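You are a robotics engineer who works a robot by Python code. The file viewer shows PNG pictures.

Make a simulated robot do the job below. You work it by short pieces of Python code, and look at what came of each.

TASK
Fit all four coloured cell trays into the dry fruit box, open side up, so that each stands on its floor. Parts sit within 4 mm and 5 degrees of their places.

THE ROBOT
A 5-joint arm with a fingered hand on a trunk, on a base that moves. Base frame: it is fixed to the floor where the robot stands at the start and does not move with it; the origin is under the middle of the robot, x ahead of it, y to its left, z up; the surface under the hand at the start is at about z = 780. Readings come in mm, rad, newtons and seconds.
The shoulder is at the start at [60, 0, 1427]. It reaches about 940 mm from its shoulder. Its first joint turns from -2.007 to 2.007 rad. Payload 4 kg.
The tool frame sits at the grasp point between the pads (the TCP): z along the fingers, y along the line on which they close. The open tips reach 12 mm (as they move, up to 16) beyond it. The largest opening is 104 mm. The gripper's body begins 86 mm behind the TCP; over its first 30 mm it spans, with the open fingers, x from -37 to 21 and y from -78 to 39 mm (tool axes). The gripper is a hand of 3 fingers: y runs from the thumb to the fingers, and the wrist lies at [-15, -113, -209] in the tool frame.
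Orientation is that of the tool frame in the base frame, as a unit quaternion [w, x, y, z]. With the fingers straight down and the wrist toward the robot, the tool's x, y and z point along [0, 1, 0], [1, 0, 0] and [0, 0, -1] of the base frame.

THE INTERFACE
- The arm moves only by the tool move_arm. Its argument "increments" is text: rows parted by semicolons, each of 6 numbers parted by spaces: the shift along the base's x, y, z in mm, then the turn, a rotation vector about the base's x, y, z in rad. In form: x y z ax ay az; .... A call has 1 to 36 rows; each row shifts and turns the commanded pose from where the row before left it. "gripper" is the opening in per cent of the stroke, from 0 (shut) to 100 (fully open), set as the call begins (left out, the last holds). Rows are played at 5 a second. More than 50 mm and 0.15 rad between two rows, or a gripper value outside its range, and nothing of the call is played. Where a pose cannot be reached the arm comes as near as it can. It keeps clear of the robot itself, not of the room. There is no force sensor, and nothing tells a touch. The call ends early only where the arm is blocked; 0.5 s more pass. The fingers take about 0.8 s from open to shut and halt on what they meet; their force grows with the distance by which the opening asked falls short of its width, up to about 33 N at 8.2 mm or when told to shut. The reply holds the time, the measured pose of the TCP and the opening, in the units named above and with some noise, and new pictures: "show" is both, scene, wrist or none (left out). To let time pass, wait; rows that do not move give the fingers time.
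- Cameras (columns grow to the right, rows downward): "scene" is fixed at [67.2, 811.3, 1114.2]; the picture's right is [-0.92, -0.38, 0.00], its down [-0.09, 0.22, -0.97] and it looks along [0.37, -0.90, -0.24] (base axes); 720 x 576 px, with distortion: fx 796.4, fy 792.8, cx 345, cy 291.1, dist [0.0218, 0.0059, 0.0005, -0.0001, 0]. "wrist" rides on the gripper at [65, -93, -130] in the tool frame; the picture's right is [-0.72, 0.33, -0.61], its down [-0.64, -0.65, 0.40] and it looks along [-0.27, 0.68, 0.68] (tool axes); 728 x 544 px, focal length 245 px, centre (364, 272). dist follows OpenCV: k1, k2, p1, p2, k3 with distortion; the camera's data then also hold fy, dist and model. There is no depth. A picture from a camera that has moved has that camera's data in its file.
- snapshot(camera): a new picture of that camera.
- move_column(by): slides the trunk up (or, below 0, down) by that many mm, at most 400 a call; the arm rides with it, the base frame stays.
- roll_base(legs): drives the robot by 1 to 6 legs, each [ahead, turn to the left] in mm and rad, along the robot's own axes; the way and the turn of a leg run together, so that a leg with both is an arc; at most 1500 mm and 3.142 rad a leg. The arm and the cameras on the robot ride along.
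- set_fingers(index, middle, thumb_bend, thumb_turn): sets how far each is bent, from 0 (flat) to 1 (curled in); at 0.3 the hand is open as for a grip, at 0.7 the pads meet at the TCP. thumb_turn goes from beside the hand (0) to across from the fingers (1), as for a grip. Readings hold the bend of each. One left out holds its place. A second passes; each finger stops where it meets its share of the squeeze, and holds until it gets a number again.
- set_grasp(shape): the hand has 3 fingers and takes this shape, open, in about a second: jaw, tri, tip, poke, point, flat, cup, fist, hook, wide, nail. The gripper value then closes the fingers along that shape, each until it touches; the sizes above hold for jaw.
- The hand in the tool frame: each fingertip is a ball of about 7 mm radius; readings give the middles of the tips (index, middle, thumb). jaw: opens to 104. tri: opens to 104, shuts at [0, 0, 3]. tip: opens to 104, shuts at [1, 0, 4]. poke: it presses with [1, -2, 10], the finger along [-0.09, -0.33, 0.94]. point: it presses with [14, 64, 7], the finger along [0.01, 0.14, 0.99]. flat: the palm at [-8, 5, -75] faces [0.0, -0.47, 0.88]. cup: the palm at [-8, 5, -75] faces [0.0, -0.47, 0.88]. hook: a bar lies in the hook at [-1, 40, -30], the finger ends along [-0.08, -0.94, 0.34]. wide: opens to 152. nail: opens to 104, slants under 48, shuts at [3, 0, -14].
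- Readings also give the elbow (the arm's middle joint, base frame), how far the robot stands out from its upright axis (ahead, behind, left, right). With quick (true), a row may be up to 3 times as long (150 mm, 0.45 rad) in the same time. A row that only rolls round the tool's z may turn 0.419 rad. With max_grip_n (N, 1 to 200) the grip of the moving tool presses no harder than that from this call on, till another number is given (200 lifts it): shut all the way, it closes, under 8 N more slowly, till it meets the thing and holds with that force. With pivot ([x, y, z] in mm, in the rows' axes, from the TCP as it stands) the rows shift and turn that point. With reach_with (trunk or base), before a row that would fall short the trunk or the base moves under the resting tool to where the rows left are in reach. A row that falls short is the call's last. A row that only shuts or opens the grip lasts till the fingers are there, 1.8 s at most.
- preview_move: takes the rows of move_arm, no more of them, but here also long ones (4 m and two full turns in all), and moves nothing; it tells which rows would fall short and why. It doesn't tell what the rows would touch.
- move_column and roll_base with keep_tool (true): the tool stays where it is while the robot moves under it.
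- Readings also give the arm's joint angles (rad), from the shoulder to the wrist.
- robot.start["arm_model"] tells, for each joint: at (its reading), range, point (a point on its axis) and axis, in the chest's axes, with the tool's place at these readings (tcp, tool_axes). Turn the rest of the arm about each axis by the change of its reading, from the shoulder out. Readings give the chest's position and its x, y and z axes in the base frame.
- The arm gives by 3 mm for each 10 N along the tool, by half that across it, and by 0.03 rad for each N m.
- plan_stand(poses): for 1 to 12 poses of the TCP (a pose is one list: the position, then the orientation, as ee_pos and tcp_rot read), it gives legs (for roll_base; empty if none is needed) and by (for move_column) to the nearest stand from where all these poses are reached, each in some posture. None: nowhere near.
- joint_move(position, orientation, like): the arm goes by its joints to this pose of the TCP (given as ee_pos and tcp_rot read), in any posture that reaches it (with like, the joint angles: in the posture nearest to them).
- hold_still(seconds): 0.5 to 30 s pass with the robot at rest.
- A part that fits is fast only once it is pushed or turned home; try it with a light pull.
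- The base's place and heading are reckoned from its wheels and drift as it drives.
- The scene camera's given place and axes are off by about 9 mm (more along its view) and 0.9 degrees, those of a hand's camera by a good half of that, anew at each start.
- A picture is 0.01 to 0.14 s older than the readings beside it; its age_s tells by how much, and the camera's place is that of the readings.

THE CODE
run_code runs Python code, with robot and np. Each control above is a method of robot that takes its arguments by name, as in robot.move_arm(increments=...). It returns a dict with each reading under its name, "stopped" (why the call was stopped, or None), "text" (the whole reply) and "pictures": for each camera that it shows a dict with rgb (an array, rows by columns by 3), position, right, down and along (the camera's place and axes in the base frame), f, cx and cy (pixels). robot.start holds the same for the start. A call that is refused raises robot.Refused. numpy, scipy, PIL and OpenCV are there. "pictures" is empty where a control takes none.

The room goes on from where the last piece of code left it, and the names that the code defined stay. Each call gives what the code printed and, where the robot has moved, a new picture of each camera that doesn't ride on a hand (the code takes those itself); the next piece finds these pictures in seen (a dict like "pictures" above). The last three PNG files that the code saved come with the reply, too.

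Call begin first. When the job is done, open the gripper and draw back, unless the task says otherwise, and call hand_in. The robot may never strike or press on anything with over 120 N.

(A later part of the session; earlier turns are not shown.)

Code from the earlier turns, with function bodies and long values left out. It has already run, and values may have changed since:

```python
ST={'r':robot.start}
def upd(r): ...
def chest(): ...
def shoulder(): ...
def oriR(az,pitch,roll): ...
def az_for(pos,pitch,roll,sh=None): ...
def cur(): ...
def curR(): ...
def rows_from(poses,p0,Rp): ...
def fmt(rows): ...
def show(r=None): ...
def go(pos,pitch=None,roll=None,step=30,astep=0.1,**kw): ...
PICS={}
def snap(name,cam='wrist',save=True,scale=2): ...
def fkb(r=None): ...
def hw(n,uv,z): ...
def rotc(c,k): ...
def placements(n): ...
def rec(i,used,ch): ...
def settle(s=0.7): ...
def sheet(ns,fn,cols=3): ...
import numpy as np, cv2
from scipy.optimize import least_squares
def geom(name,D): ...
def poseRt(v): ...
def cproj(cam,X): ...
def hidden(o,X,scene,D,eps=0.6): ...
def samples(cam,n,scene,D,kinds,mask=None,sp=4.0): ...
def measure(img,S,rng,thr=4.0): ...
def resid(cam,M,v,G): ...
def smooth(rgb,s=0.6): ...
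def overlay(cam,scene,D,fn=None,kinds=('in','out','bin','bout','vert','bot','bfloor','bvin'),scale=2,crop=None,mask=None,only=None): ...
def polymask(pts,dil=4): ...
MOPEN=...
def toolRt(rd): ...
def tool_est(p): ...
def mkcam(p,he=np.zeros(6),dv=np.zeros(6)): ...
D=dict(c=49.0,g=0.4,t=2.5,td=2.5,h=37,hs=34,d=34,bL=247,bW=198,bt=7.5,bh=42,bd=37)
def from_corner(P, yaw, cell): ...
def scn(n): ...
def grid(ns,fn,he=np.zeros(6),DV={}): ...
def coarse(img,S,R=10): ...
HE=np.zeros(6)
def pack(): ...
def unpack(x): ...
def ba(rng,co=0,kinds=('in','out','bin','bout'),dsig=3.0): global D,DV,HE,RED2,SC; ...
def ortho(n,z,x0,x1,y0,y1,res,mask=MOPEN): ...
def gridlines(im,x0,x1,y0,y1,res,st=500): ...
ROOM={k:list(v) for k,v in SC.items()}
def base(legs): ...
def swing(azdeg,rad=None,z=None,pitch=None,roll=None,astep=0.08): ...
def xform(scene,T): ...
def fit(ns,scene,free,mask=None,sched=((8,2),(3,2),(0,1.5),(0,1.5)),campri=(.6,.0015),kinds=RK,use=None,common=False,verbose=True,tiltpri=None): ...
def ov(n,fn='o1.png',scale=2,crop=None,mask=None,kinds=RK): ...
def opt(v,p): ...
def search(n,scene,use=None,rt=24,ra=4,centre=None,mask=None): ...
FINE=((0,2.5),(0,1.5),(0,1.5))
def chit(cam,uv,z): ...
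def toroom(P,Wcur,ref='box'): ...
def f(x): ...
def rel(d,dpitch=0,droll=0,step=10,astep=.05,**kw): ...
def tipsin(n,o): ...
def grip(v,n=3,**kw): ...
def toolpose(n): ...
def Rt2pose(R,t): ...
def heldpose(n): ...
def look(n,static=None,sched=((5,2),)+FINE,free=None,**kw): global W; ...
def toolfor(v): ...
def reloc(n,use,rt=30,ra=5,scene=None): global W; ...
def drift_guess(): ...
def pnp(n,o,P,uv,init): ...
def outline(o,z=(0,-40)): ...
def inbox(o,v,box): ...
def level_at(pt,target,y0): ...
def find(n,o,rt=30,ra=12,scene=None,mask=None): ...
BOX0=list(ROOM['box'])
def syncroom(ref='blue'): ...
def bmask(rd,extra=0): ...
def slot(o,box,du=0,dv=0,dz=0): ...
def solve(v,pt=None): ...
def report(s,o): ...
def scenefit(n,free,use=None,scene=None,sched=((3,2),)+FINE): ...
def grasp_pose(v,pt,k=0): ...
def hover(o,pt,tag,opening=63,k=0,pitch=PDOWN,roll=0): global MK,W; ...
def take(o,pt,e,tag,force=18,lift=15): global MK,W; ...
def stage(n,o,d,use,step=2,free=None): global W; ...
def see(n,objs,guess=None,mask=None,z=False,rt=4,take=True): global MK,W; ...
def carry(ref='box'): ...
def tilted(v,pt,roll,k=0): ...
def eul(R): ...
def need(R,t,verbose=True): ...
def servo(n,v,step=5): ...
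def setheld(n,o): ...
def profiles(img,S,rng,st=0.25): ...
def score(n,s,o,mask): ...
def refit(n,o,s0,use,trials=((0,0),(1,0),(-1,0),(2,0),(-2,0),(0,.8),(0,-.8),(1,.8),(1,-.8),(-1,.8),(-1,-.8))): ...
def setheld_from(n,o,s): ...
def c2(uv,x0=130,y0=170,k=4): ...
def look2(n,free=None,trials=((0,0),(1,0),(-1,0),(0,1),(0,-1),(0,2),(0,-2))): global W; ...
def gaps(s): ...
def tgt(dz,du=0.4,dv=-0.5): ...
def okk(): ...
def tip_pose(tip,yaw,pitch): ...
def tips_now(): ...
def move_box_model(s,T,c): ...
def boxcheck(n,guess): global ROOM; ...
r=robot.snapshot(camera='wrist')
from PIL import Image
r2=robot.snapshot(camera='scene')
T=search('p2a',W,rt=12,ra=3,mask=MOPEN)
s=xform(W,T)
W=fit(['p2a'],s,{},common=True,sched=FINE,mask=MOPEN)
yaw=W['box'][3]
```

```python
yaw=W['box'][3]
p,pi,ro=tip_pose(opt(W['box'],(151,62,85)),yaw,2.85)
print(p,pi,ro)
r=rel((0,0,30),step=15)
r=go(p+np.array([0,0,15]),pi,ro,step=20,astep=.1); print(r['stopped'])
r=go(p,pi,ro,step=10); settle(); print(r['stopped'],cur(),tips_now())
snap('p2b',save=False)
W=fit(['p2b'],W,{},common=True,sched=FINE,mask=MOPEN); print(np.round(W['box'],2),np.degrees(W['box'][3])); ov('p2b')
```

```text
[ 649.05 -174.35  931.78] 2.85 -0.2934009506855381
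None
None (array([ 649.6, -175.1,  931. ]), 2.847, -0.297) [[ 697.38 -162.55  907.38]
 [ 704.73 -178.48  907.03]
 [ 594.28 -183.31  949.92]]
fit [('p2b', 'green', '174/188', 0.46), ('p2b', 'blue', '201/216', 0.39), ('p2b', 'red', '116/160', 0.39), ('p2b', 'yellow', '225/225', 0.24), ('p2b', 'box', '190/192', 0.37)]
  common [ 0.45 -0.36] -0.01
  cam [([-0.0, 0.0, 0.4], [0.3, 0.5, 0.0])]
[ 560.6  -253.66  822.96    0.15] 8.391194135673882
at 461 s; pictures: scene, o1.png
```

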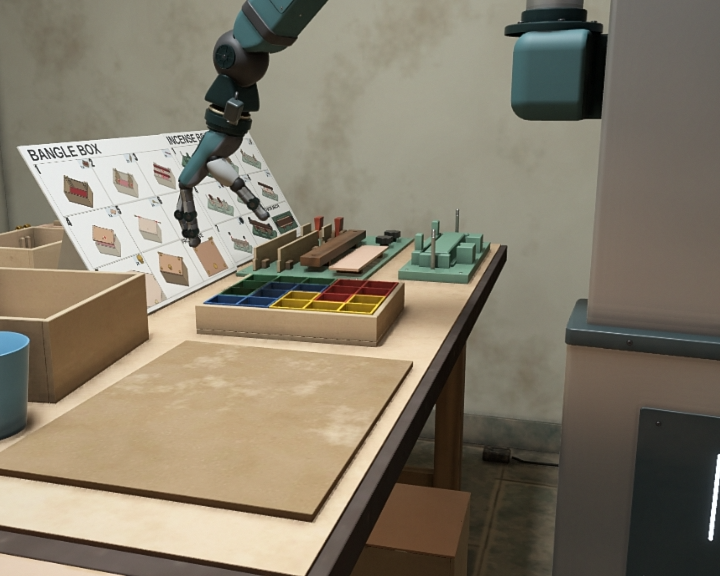

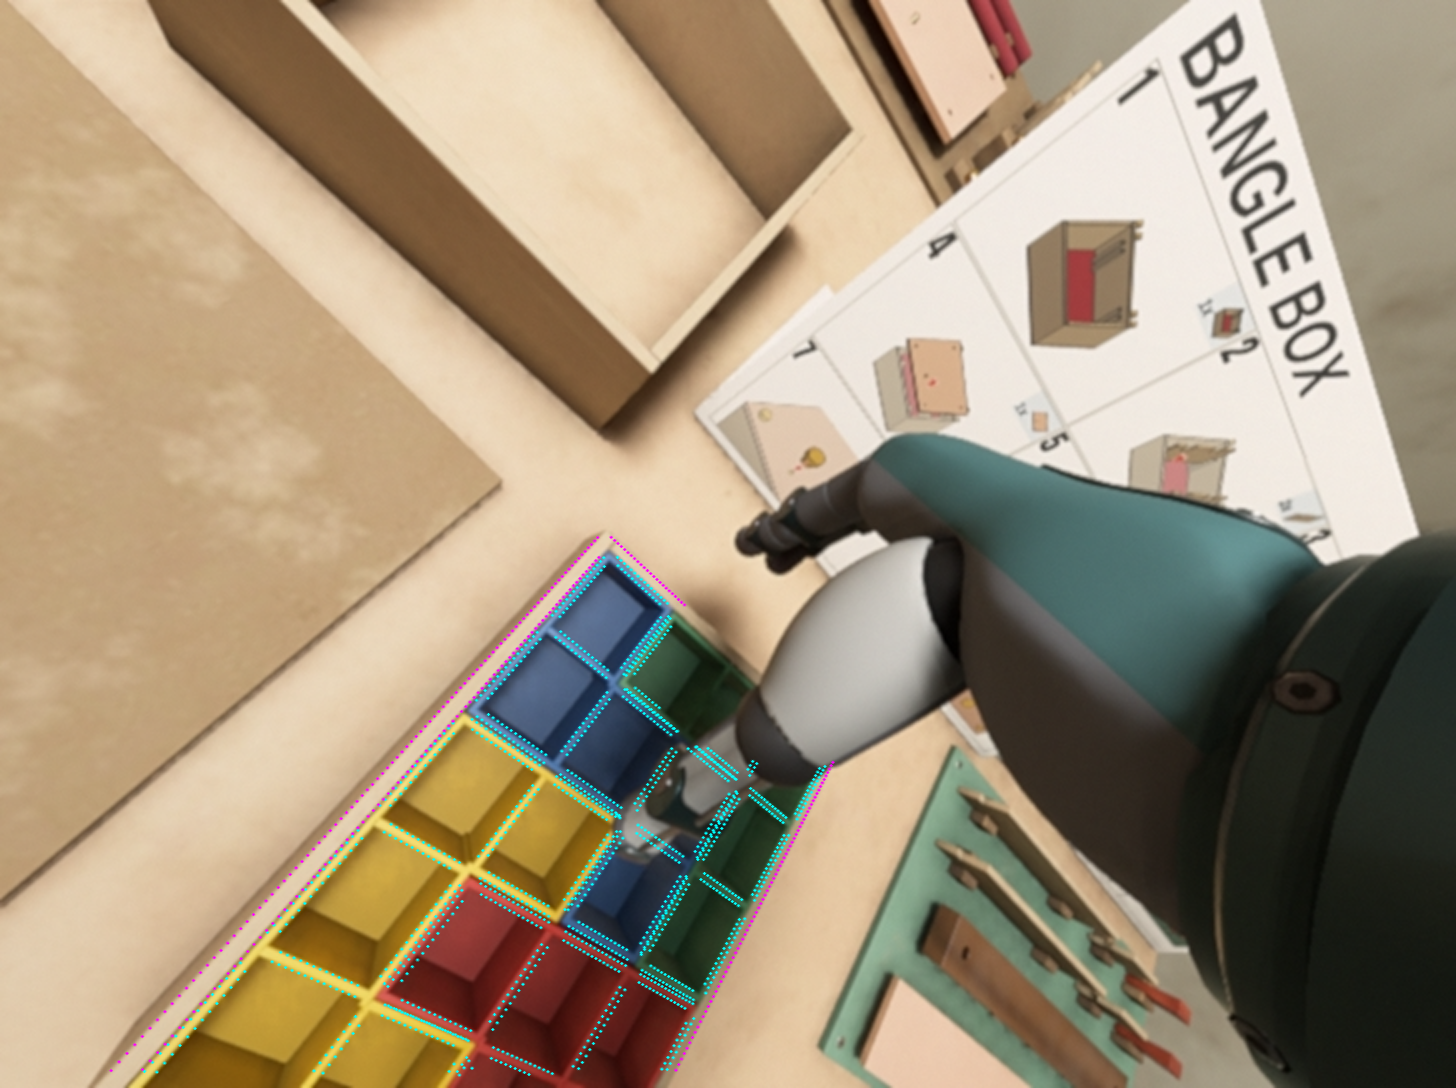

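```python
pc=PICS['p2b']; cam=mkcam(pc,HE)
def bp(uv,z):
    f=lambda x:(cproj(cam,np.array([[x[0],x[1],z]]))[0]-np.array(uv)/2)
    return least_squares(f,[700,-150]).x.round(0)
print('board foot',bp((697,413),781),bp((828,575),781),'big box',bp((604,429),781),'mat corner',bp((502,483),785),bp((0,905),785))
BT=np.array([526.2,-252.6,822.96,np.radians(20.4)])
print('target corners',[opt(BT,(a*133,b*108,0))[:2].round(0) for a in(1,-1) for b in (1,-1)])
foot=min(bp((697,413),781)[0],bp((828,575),781)[0])
if foot>745:
    yaw=W['box'][3]
    for z in (30,5,-16):
        p,pi,ro=tip_pose(opt(W['box'],(151,62,z)),yaw,2.85)
        r=go(p,pi,ro,step=10); print(r['stopped'])
        if r['stopped']: break
    settle(); Rb,tb=poseRt(W['box']); print((tips_now()-tb)@Rb)
    snap('p2c',save=False); ov('p2c')
```

```text
board foot [ 797. -108.] [ 812. -273.] big box [732. -82.] mat corner [660. -75.] [ 425. -100.]
target corners [array([ 613., -105.]), array([ 689., -307.]), array([ 364., -198.]), array([ 439., -400.])]
None
None
None
[[148.82  69.47 -15.86]
 [153.72  52.62 -16.18]
 [ 43.84  64.33  26.83]]
Traceback (most recent call last):
  File "code89", line 16, in <module>
    snap('p2c',save=False); ov('p2c')
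                            ~~^^^^^^^
  File "code21", line 52, in ov
    p=PICS[n]; cam=mkcam(p,HS+p['dv']) if 'dist' in p else mkcam(p,HE,p['dv'])
                                                                      ~^^^^^^
KeyError: 'dv'
at 468 s; pictures: scene
```

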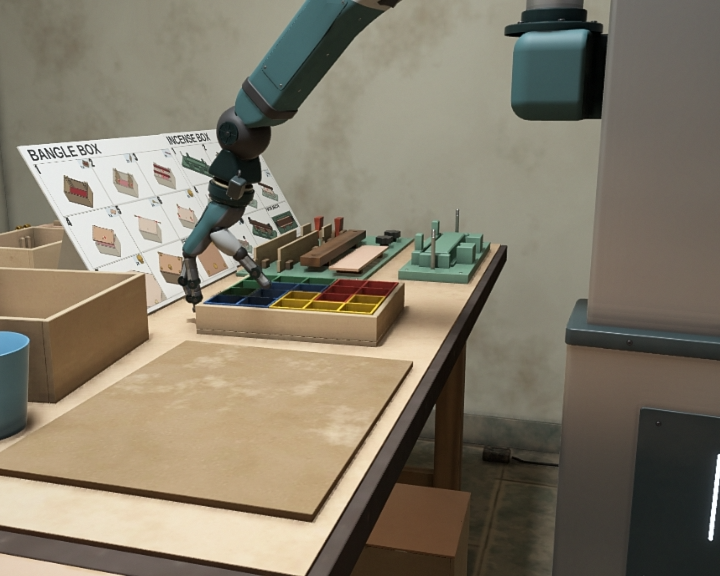

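```python
B0=np.array(W['box'],float)
def bpose(t): return list(B0+(BT-B0)*t)
def drag(ts,u=142.0):
    p0,pi0,ro0=cur(); poses=[]
    for t,uu in ts:
        b=bpose(t); p,pi,ro=tip_pose(opt(b,(uu,62,-16)),b[3],2.85); poses.append((p,oriR(az_for(p,pi,ro),pi,ro)))
    rows=rows_from(poses,p0,oriR(az_for(p0,pi0,ro0),pi0,ro0))
    print('max step',np.abs(np.array(rows)[:,:3]).max().round(1),len(rows))
    r=upd(robot.move_arm(increments=fmt(rows))); return r
r=drag([(0,u) for u in (148,145,143,142)]+[(t,142) for t in np.linspace(.05,.5,10)]); print(r['stopped'])
settle()
def wristbox(n,b):
    global W
    snap(n,save=False)
    s=move_box_model(W,(b[0]-W['box'][0],b[1]-W['box'][1],b[3]-W['box'][3]),W['box'])
    T=search(n,s,rt=12,ra=6,mask=MOPEN); s=xform(s,T)
    W=fit([n],s,{},common=True,sched=FINE,mask=MOPEN); print('box',np.round(W['box'][:2],1),np.degrees(W['box'][3]).round(1)); ov(n)
    Rb,tb=poseRt(W['box']); print((tips_now()-tb)@Rb)
wristbox('p2d',bpose(.45))
```

```text
max step 3.4 14
None
search [6.87 1.36] -1.5 score 5.13
fit [('p2d', 'green', '167/170', 0.18), ('p2d', 'blue', '137/204', 0.39), ('p2d', 'yellow', '122/139', 0.87), ('p2d', 'box', '103/140', 0.27)]
  common [ 0.02 -0.04] -0.01
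  cam [([-0.0, -0.0, -0.1], [0.4, -0.7, 0.0])]
box [ 545.3 -253. ] 12.3
[[140.27  77.02 -16.03]
 [142.45  60.58 -15.6 ]
 [ 31.36  68.33  27.55]]
at 474 s; pictures: scene, o1.png
```

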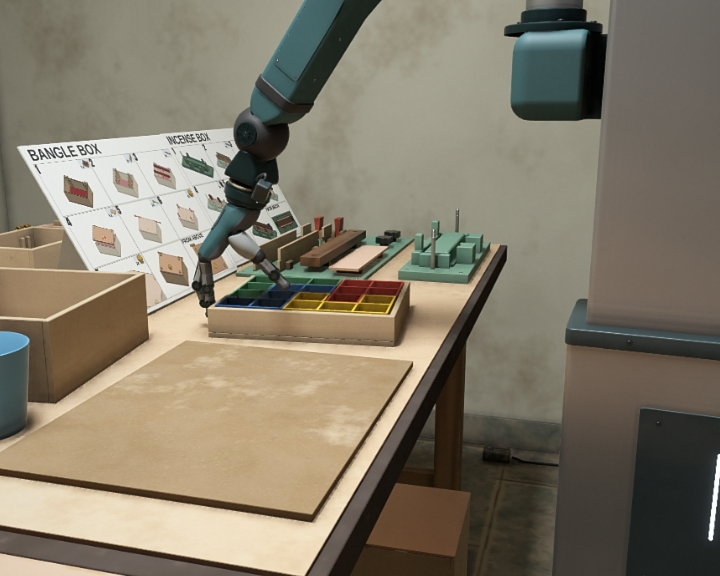

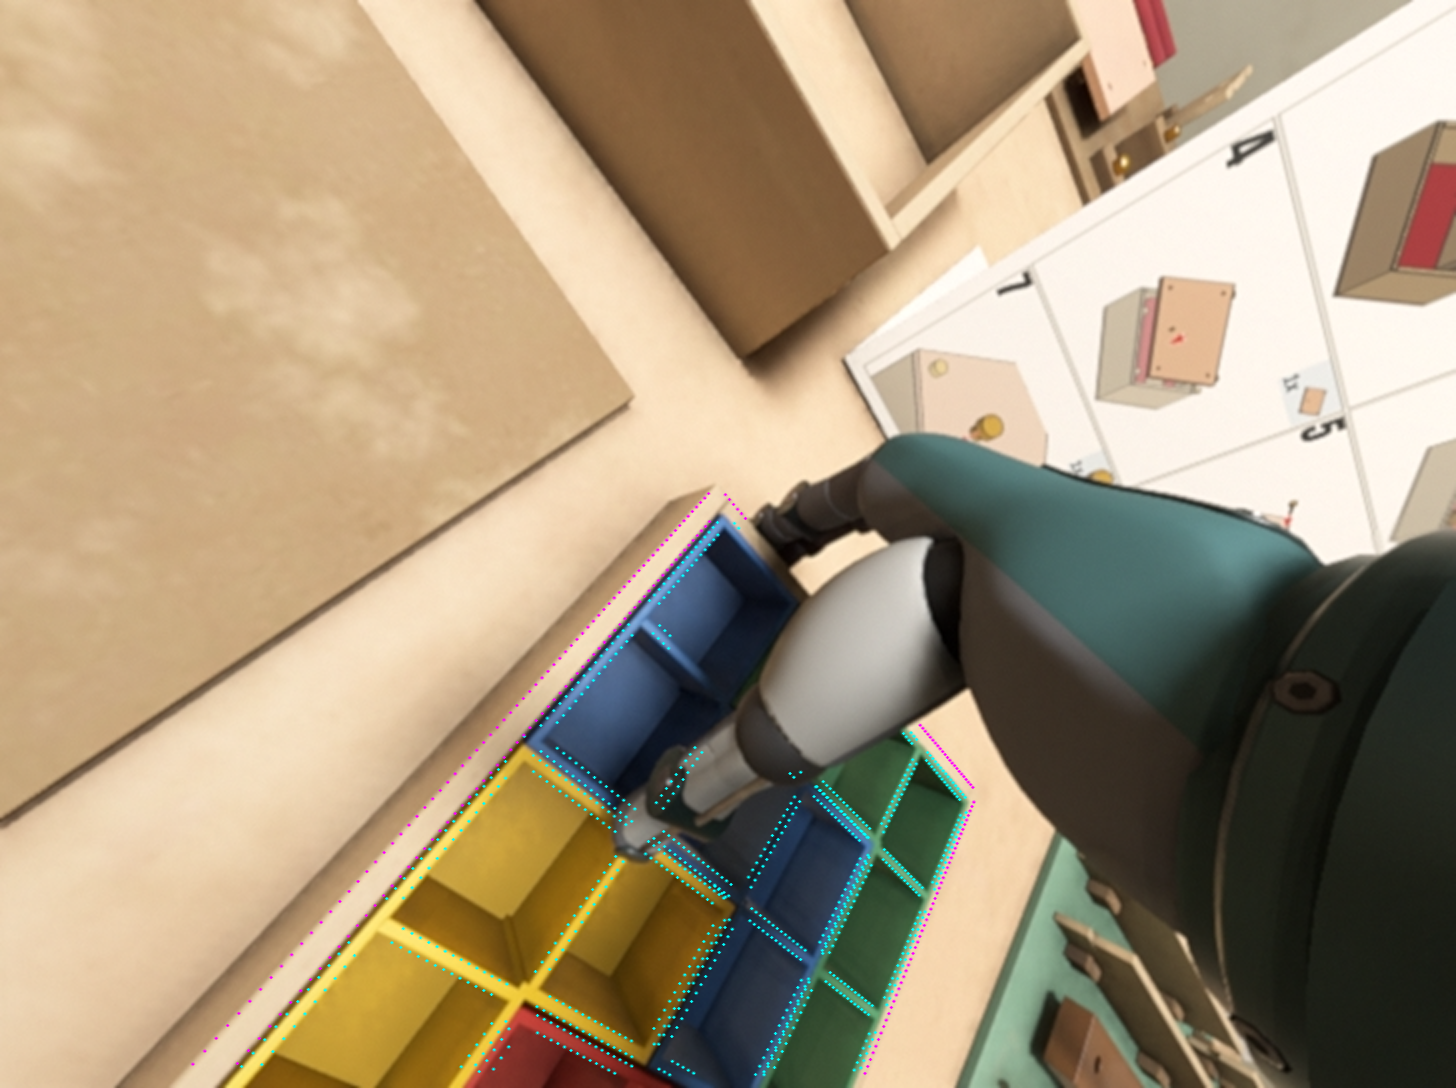

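```python
r=drag([(t,142) for t in np.linspace(.55,1.03,11)]); print(r['stopped'])
settle()
r=drag([(1.03,u) for u in (145,149,153)]); print(r['stopped'])
settle()
wristbox('p2e',[529,-253,0,np.radians(17)])
Rb,tb=poseRt(W['box']); tp=(tips_now()-tb)@Rb
if tp[:2,0].min()>144:
    r=rel((0,0,40),step=10); r=rel((0,0,70),step=20); print(r['stopped']); settle()
    boxcheck('p2s',(W['box'][0]-560.6,W['box'][1]+253.7,W['box'][3]-B0[3]))
```

```text
max step 5.7 11
None
max step 3.7 3
None
search [-7.3  -5.28] 0.5 score 5.26
fit [('p2e', 'green', '165/171', 0.22), ('p2e', 'blue', '142/210', 0.44), ('p2e', 'yellow', '134/139', 0.78), ('p2e', 'box', '104/141', 0.29)]
  common [0.83 0.24] -0.23
  cam [([-0.0, -0.0, 0.2], [0.6, -0.9, 0.0])]
box [ 523.7 -257.9] 17.3
[[149.62  85.82 -14.87]
 [152.21  68.6  -13.67]
 [ 42.2   72.41  32.2 ]]
None
search [-6.14 -0.31] 0.8 score 4.82
fit [('p2s', 'green', '140/146', 0.64), ('p2s', 'blue', '142/148', 0.49), ('p2s', 'red', '128/128', 0.32), ('p2s', 'yellow', '146/146', 0.63), ('p2s', 'box', '211/211', 0.35)]
  common [2.01 1.28] 0.07
  cam [([0.0, 0.0, -0.0], [-0.0, -0.0, 0.0])]
box off its start [-2.79 -4.33] -2.3
at 482 s; pictures: scene, o1.png
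```

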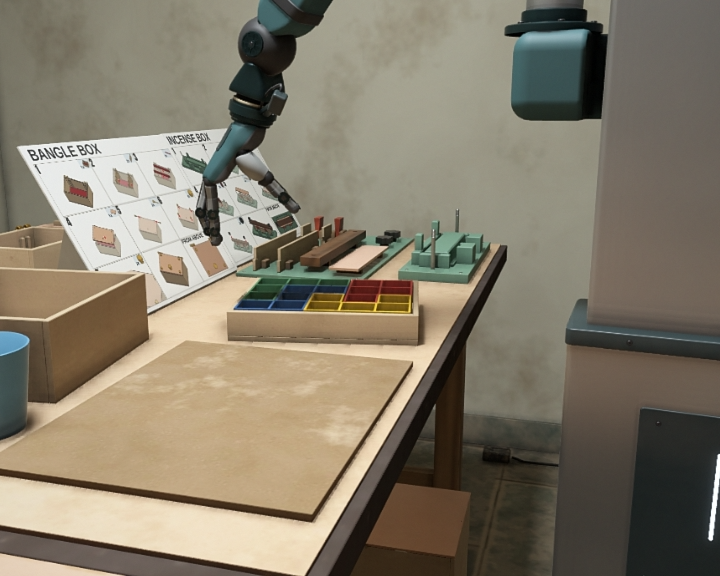

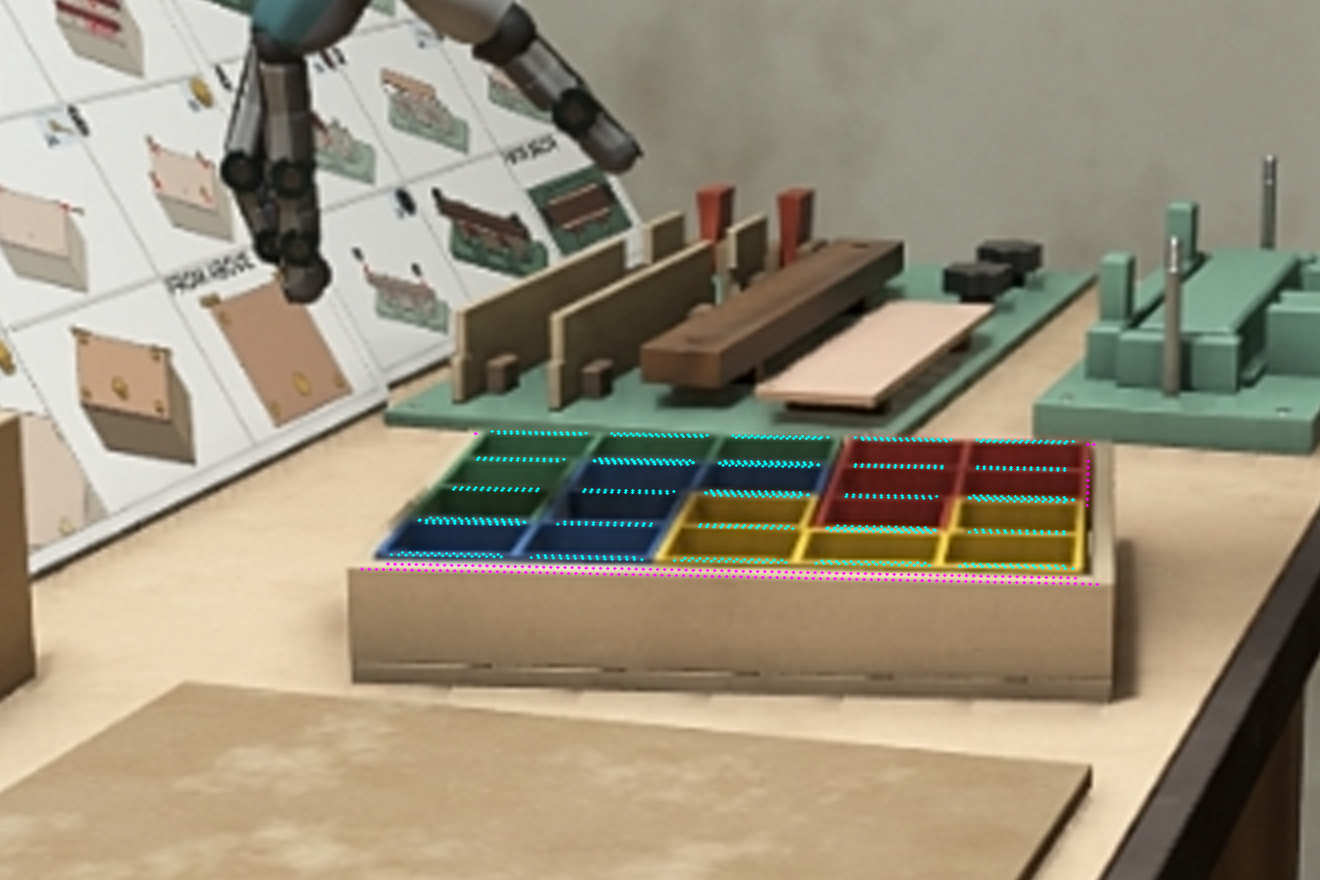

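```python
r=rel((0,0,25),step=15)
r=go((490,-290,965),np.pi,0,step=20); print(r['stopped']); settle()
snap('fin1',save=False)
T=search('fin1',W,rt=8,ra=3,mask=MOPEN); W=fit(['fin1'],xform(W,T),{},common=True,sched=FINE,mask=MOPEN)
res=see('fin1',['green','blue','red','yellow','box'],mask=MOPEN,z=True,take=False)
ov('fin1')
Image.fromarray(PICS['fin1']['rgb']).resize((1456,1088),Image.LANCZOS).save('fin1.png')
```

```text
None
search [-2.4   1.11] 0.4 score 5.41
fit [('fin1', 'green', '260/262', 0.26), ('fin1', 'blue', '284/294', 0.57), ('fin1', 'red', '215/232', 0.63), ('fin1', 'yellow', '284/294', 0.35), ('fin1', 'box', '191/233', 0.12)]
  common [ 1.27 -0.33] -0.19
  cam [([-0.0, 0.0, 0.8], [0.6, 0.1, 0.0])]
fit [('fin1', 'green', '260/262', 0.18), ('fin1', 'blue', '283/293', 0.19), ('fin1', 'red', '215/225', 0.21), ('fin1', 'yellow', '284/294', 0.17), ('fin1', 'box', '209/261', 0.25)]
  cam [([0.0, -0.0, -0.1], [0.0, 0.0, -0.0])]
   green [ 545.94 -328.47  826.98] [17.04 -0.51  0.3 ]
   blue [ 531.5  -281.57  825.73] [17.39  0.36  0.4 ]
   red [ 449.63 -357.51  826.1 ] [17.26 -0.5   0.83]
   yellow [ 516.95 -232.93  826.01] [107.08  -0.11  -0.17]
   box [ 522.31 -257.18  822.96] [17.87]
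  green off its place (u,v,z) [ 1.04 -1.13  0.34] tilt u,v / yaw deg [-0.4   0.44 -0.83] extent [ -24.55 -101.7   -37.8 ] [126.9   48.27   4.38]
  blue off its place (u,v,z) [ 1.68 -1.47  0.01] tilt u,v / yaw deg [ 0.47  0.27 -0.49] extent [-23.63 -51.17 -37.78] [126.82  98.56   3.66]
  red off its place (u,v,z) [ 0.46  1.49 -0.45] tilt u,v / yaw deg [-0.23  0.94 -0.61] extent [-125.37  -98.64  -38.59] [-24.15  51.03   3.64]
  yellow off its place (u,v,z) [ 2.77  0.41 -0.08] tilt u,v / yaw deg [-0.15 -0.13 -0.79] extent [-122.48   -0.23  -37.43] [ 27.96 100.93   3.17]
at 486 s; pictures: scene, o1.png, fin1.png
```

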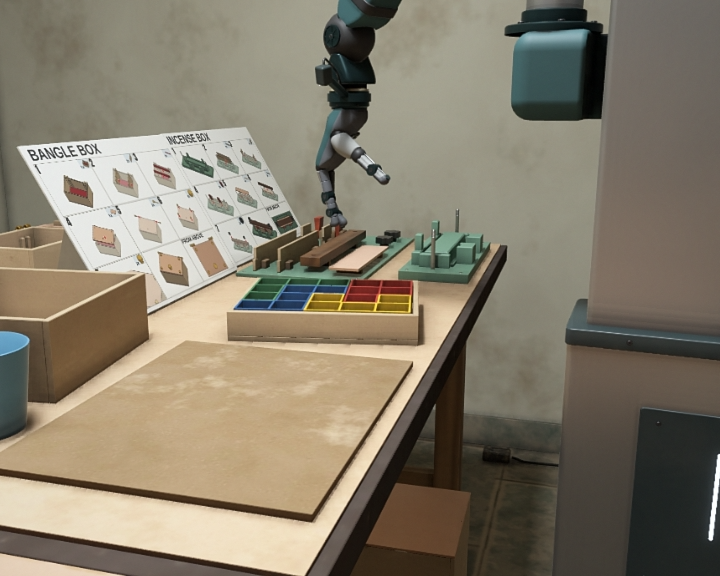

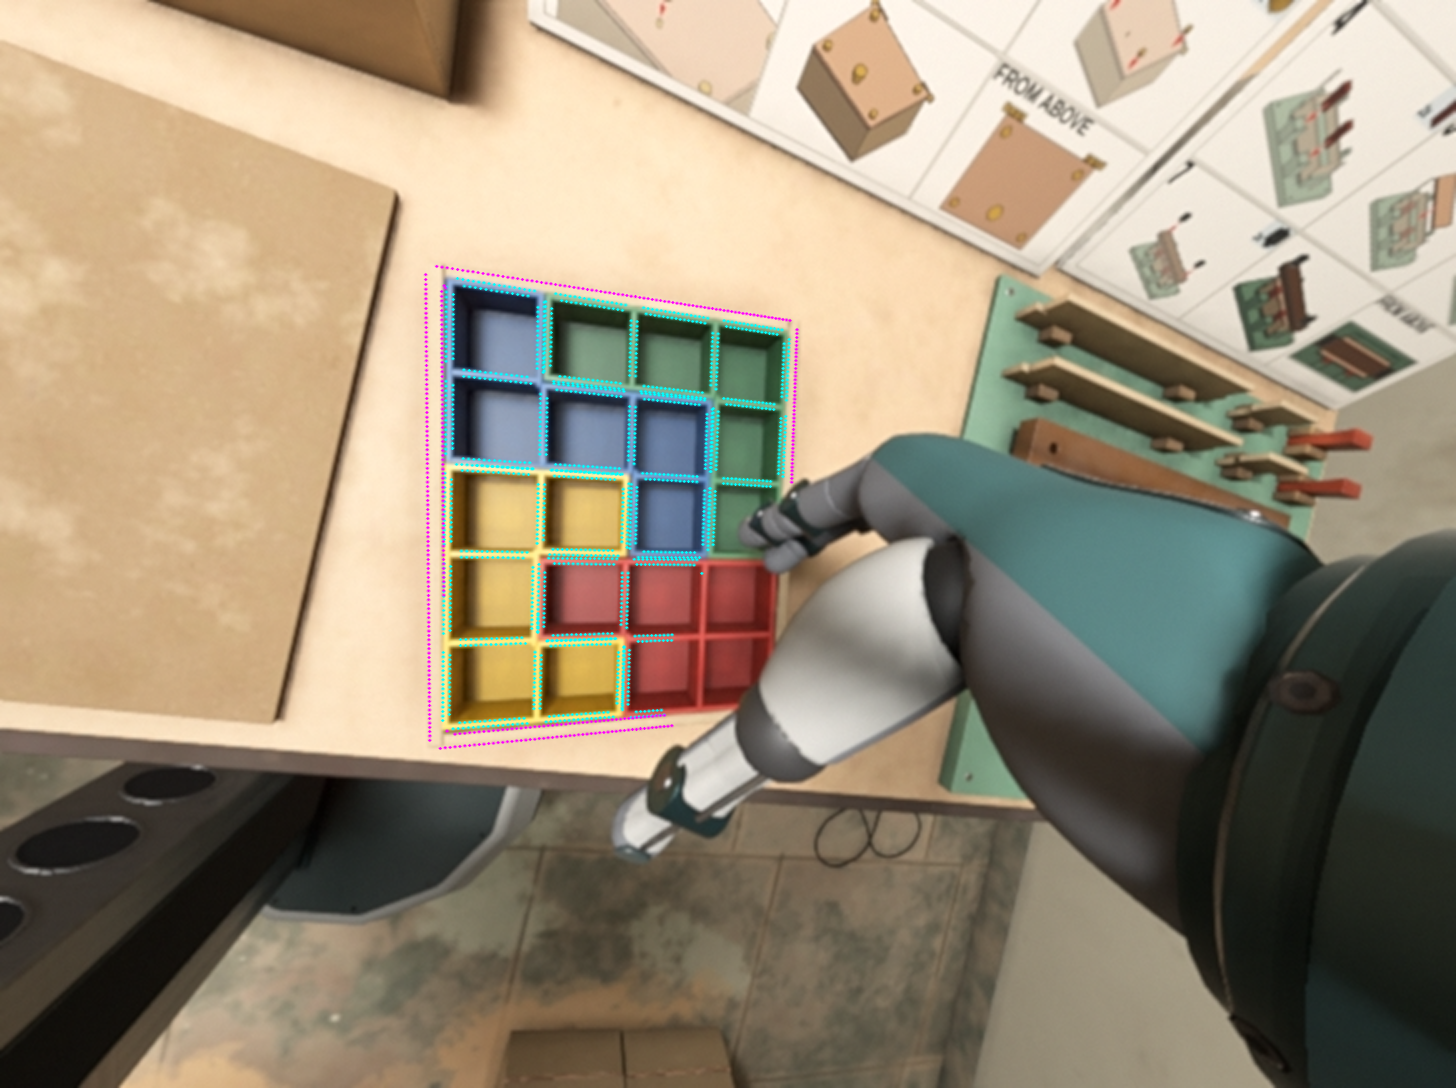

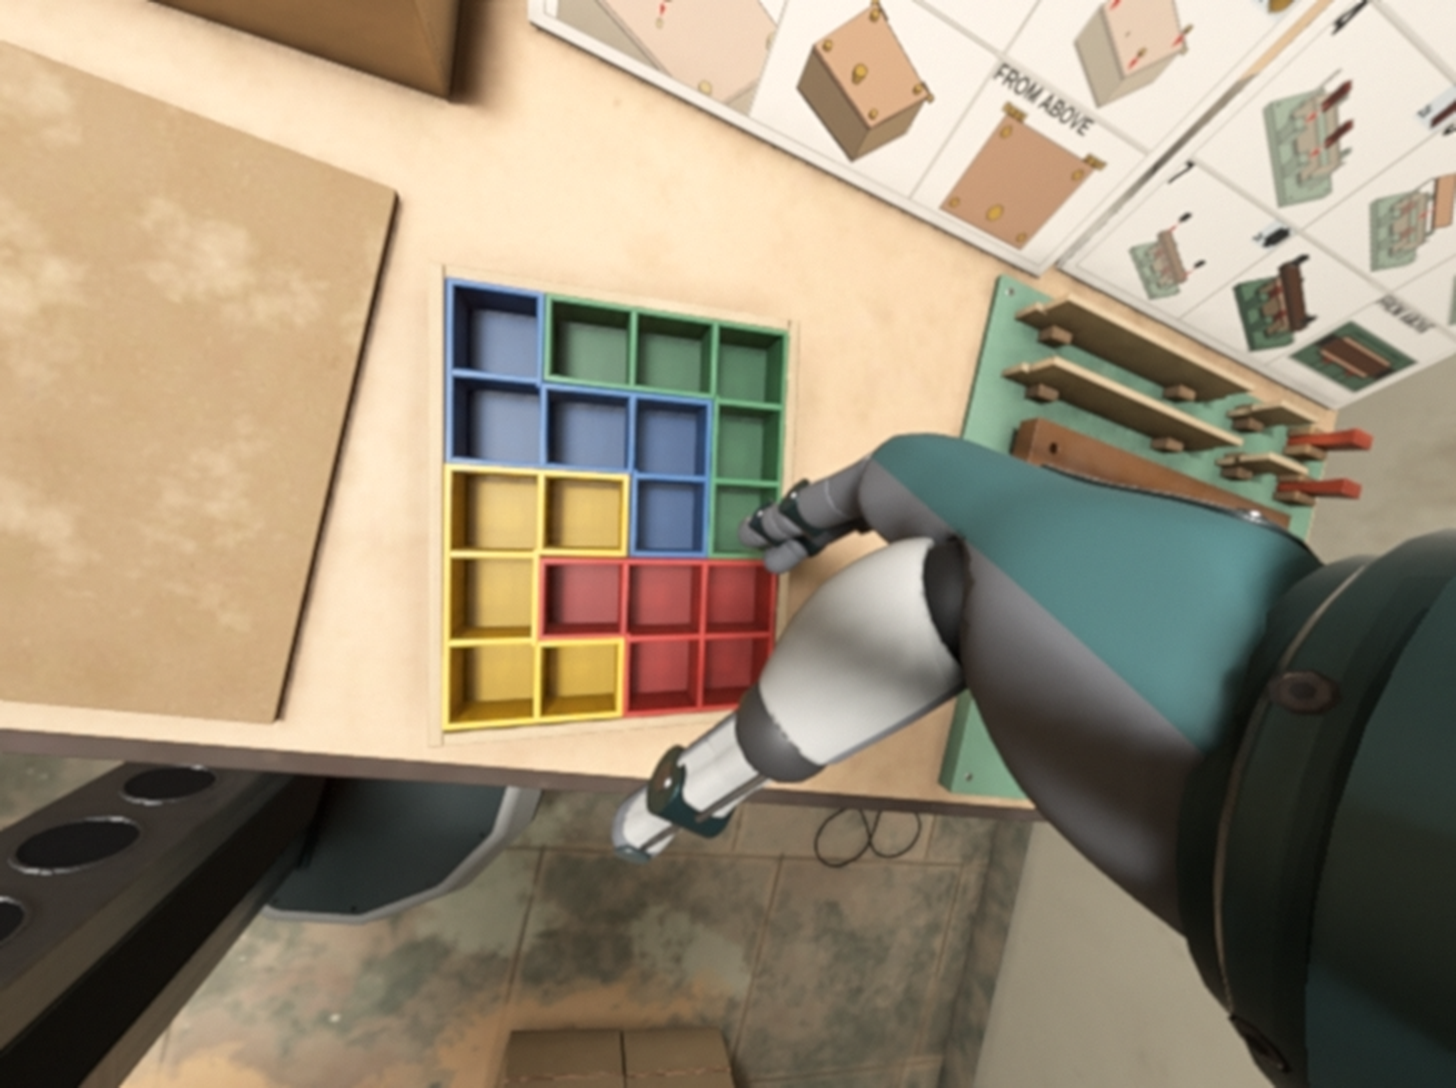

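```python
r=rel((0,0,50),step=20); print(r['stopped'])
r=go((450,-150,1030),np.pi,0,step=25,gripper=100); print(r['stopped'])
r=robot.hold_still(seconds=2); print(r['text'][:600])
Image.fromarray(robot.snapshot(camera='wrist')['pictures']['wrist']['rgb']).save('last_w.png')
```

```text
None
None
time: 490.7
ee_pos: [450.1, -151.3, 1032.1]
tcp_rot: [-0.234, 0.711, 0.63, -0.208]
finger_gap: 104.1
shape: jaw
bend: [0.3, 0.3, 0.3, 0.97]
fingertips: [[7.0, 58.2, 3.4], [-10.4, 59.2, 4.3], [-0.4, -59.6, 1.8]]
joint angles: [-1.428, 0.649, 0.0, 1.838, 0.0, 0.648, 0.0]
elbow: [236.7, -141.5, 1527.5]
trunk travel left (down, up): [-791.0, 199.0]
robot x, y, heading: [5.6, -50.7, -1.554]
stands out: [286.0, 286.0, 530.0, 326.0]
chest position: [3.7, -51.9, 1278.2]
chest axes: [[0.0207, -0.9998, 0.0], [0.9998, 0.0207, -0.0002], [0.0002, 0.0, 1.0]]
at 491 s; pictures: scene, last_w.png
```

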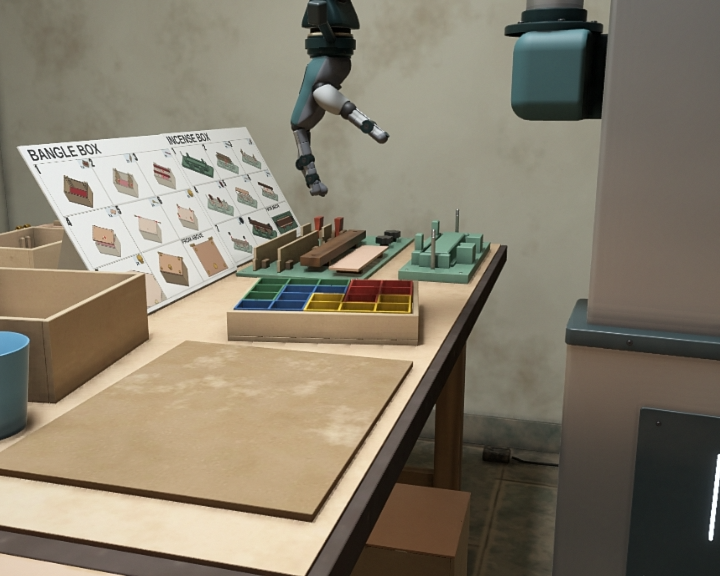

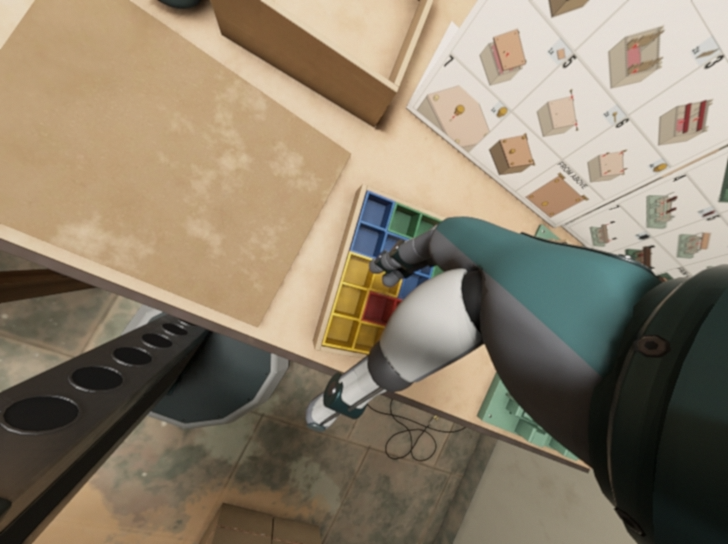

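Request:
hand_in()

```text
Handed in.
```

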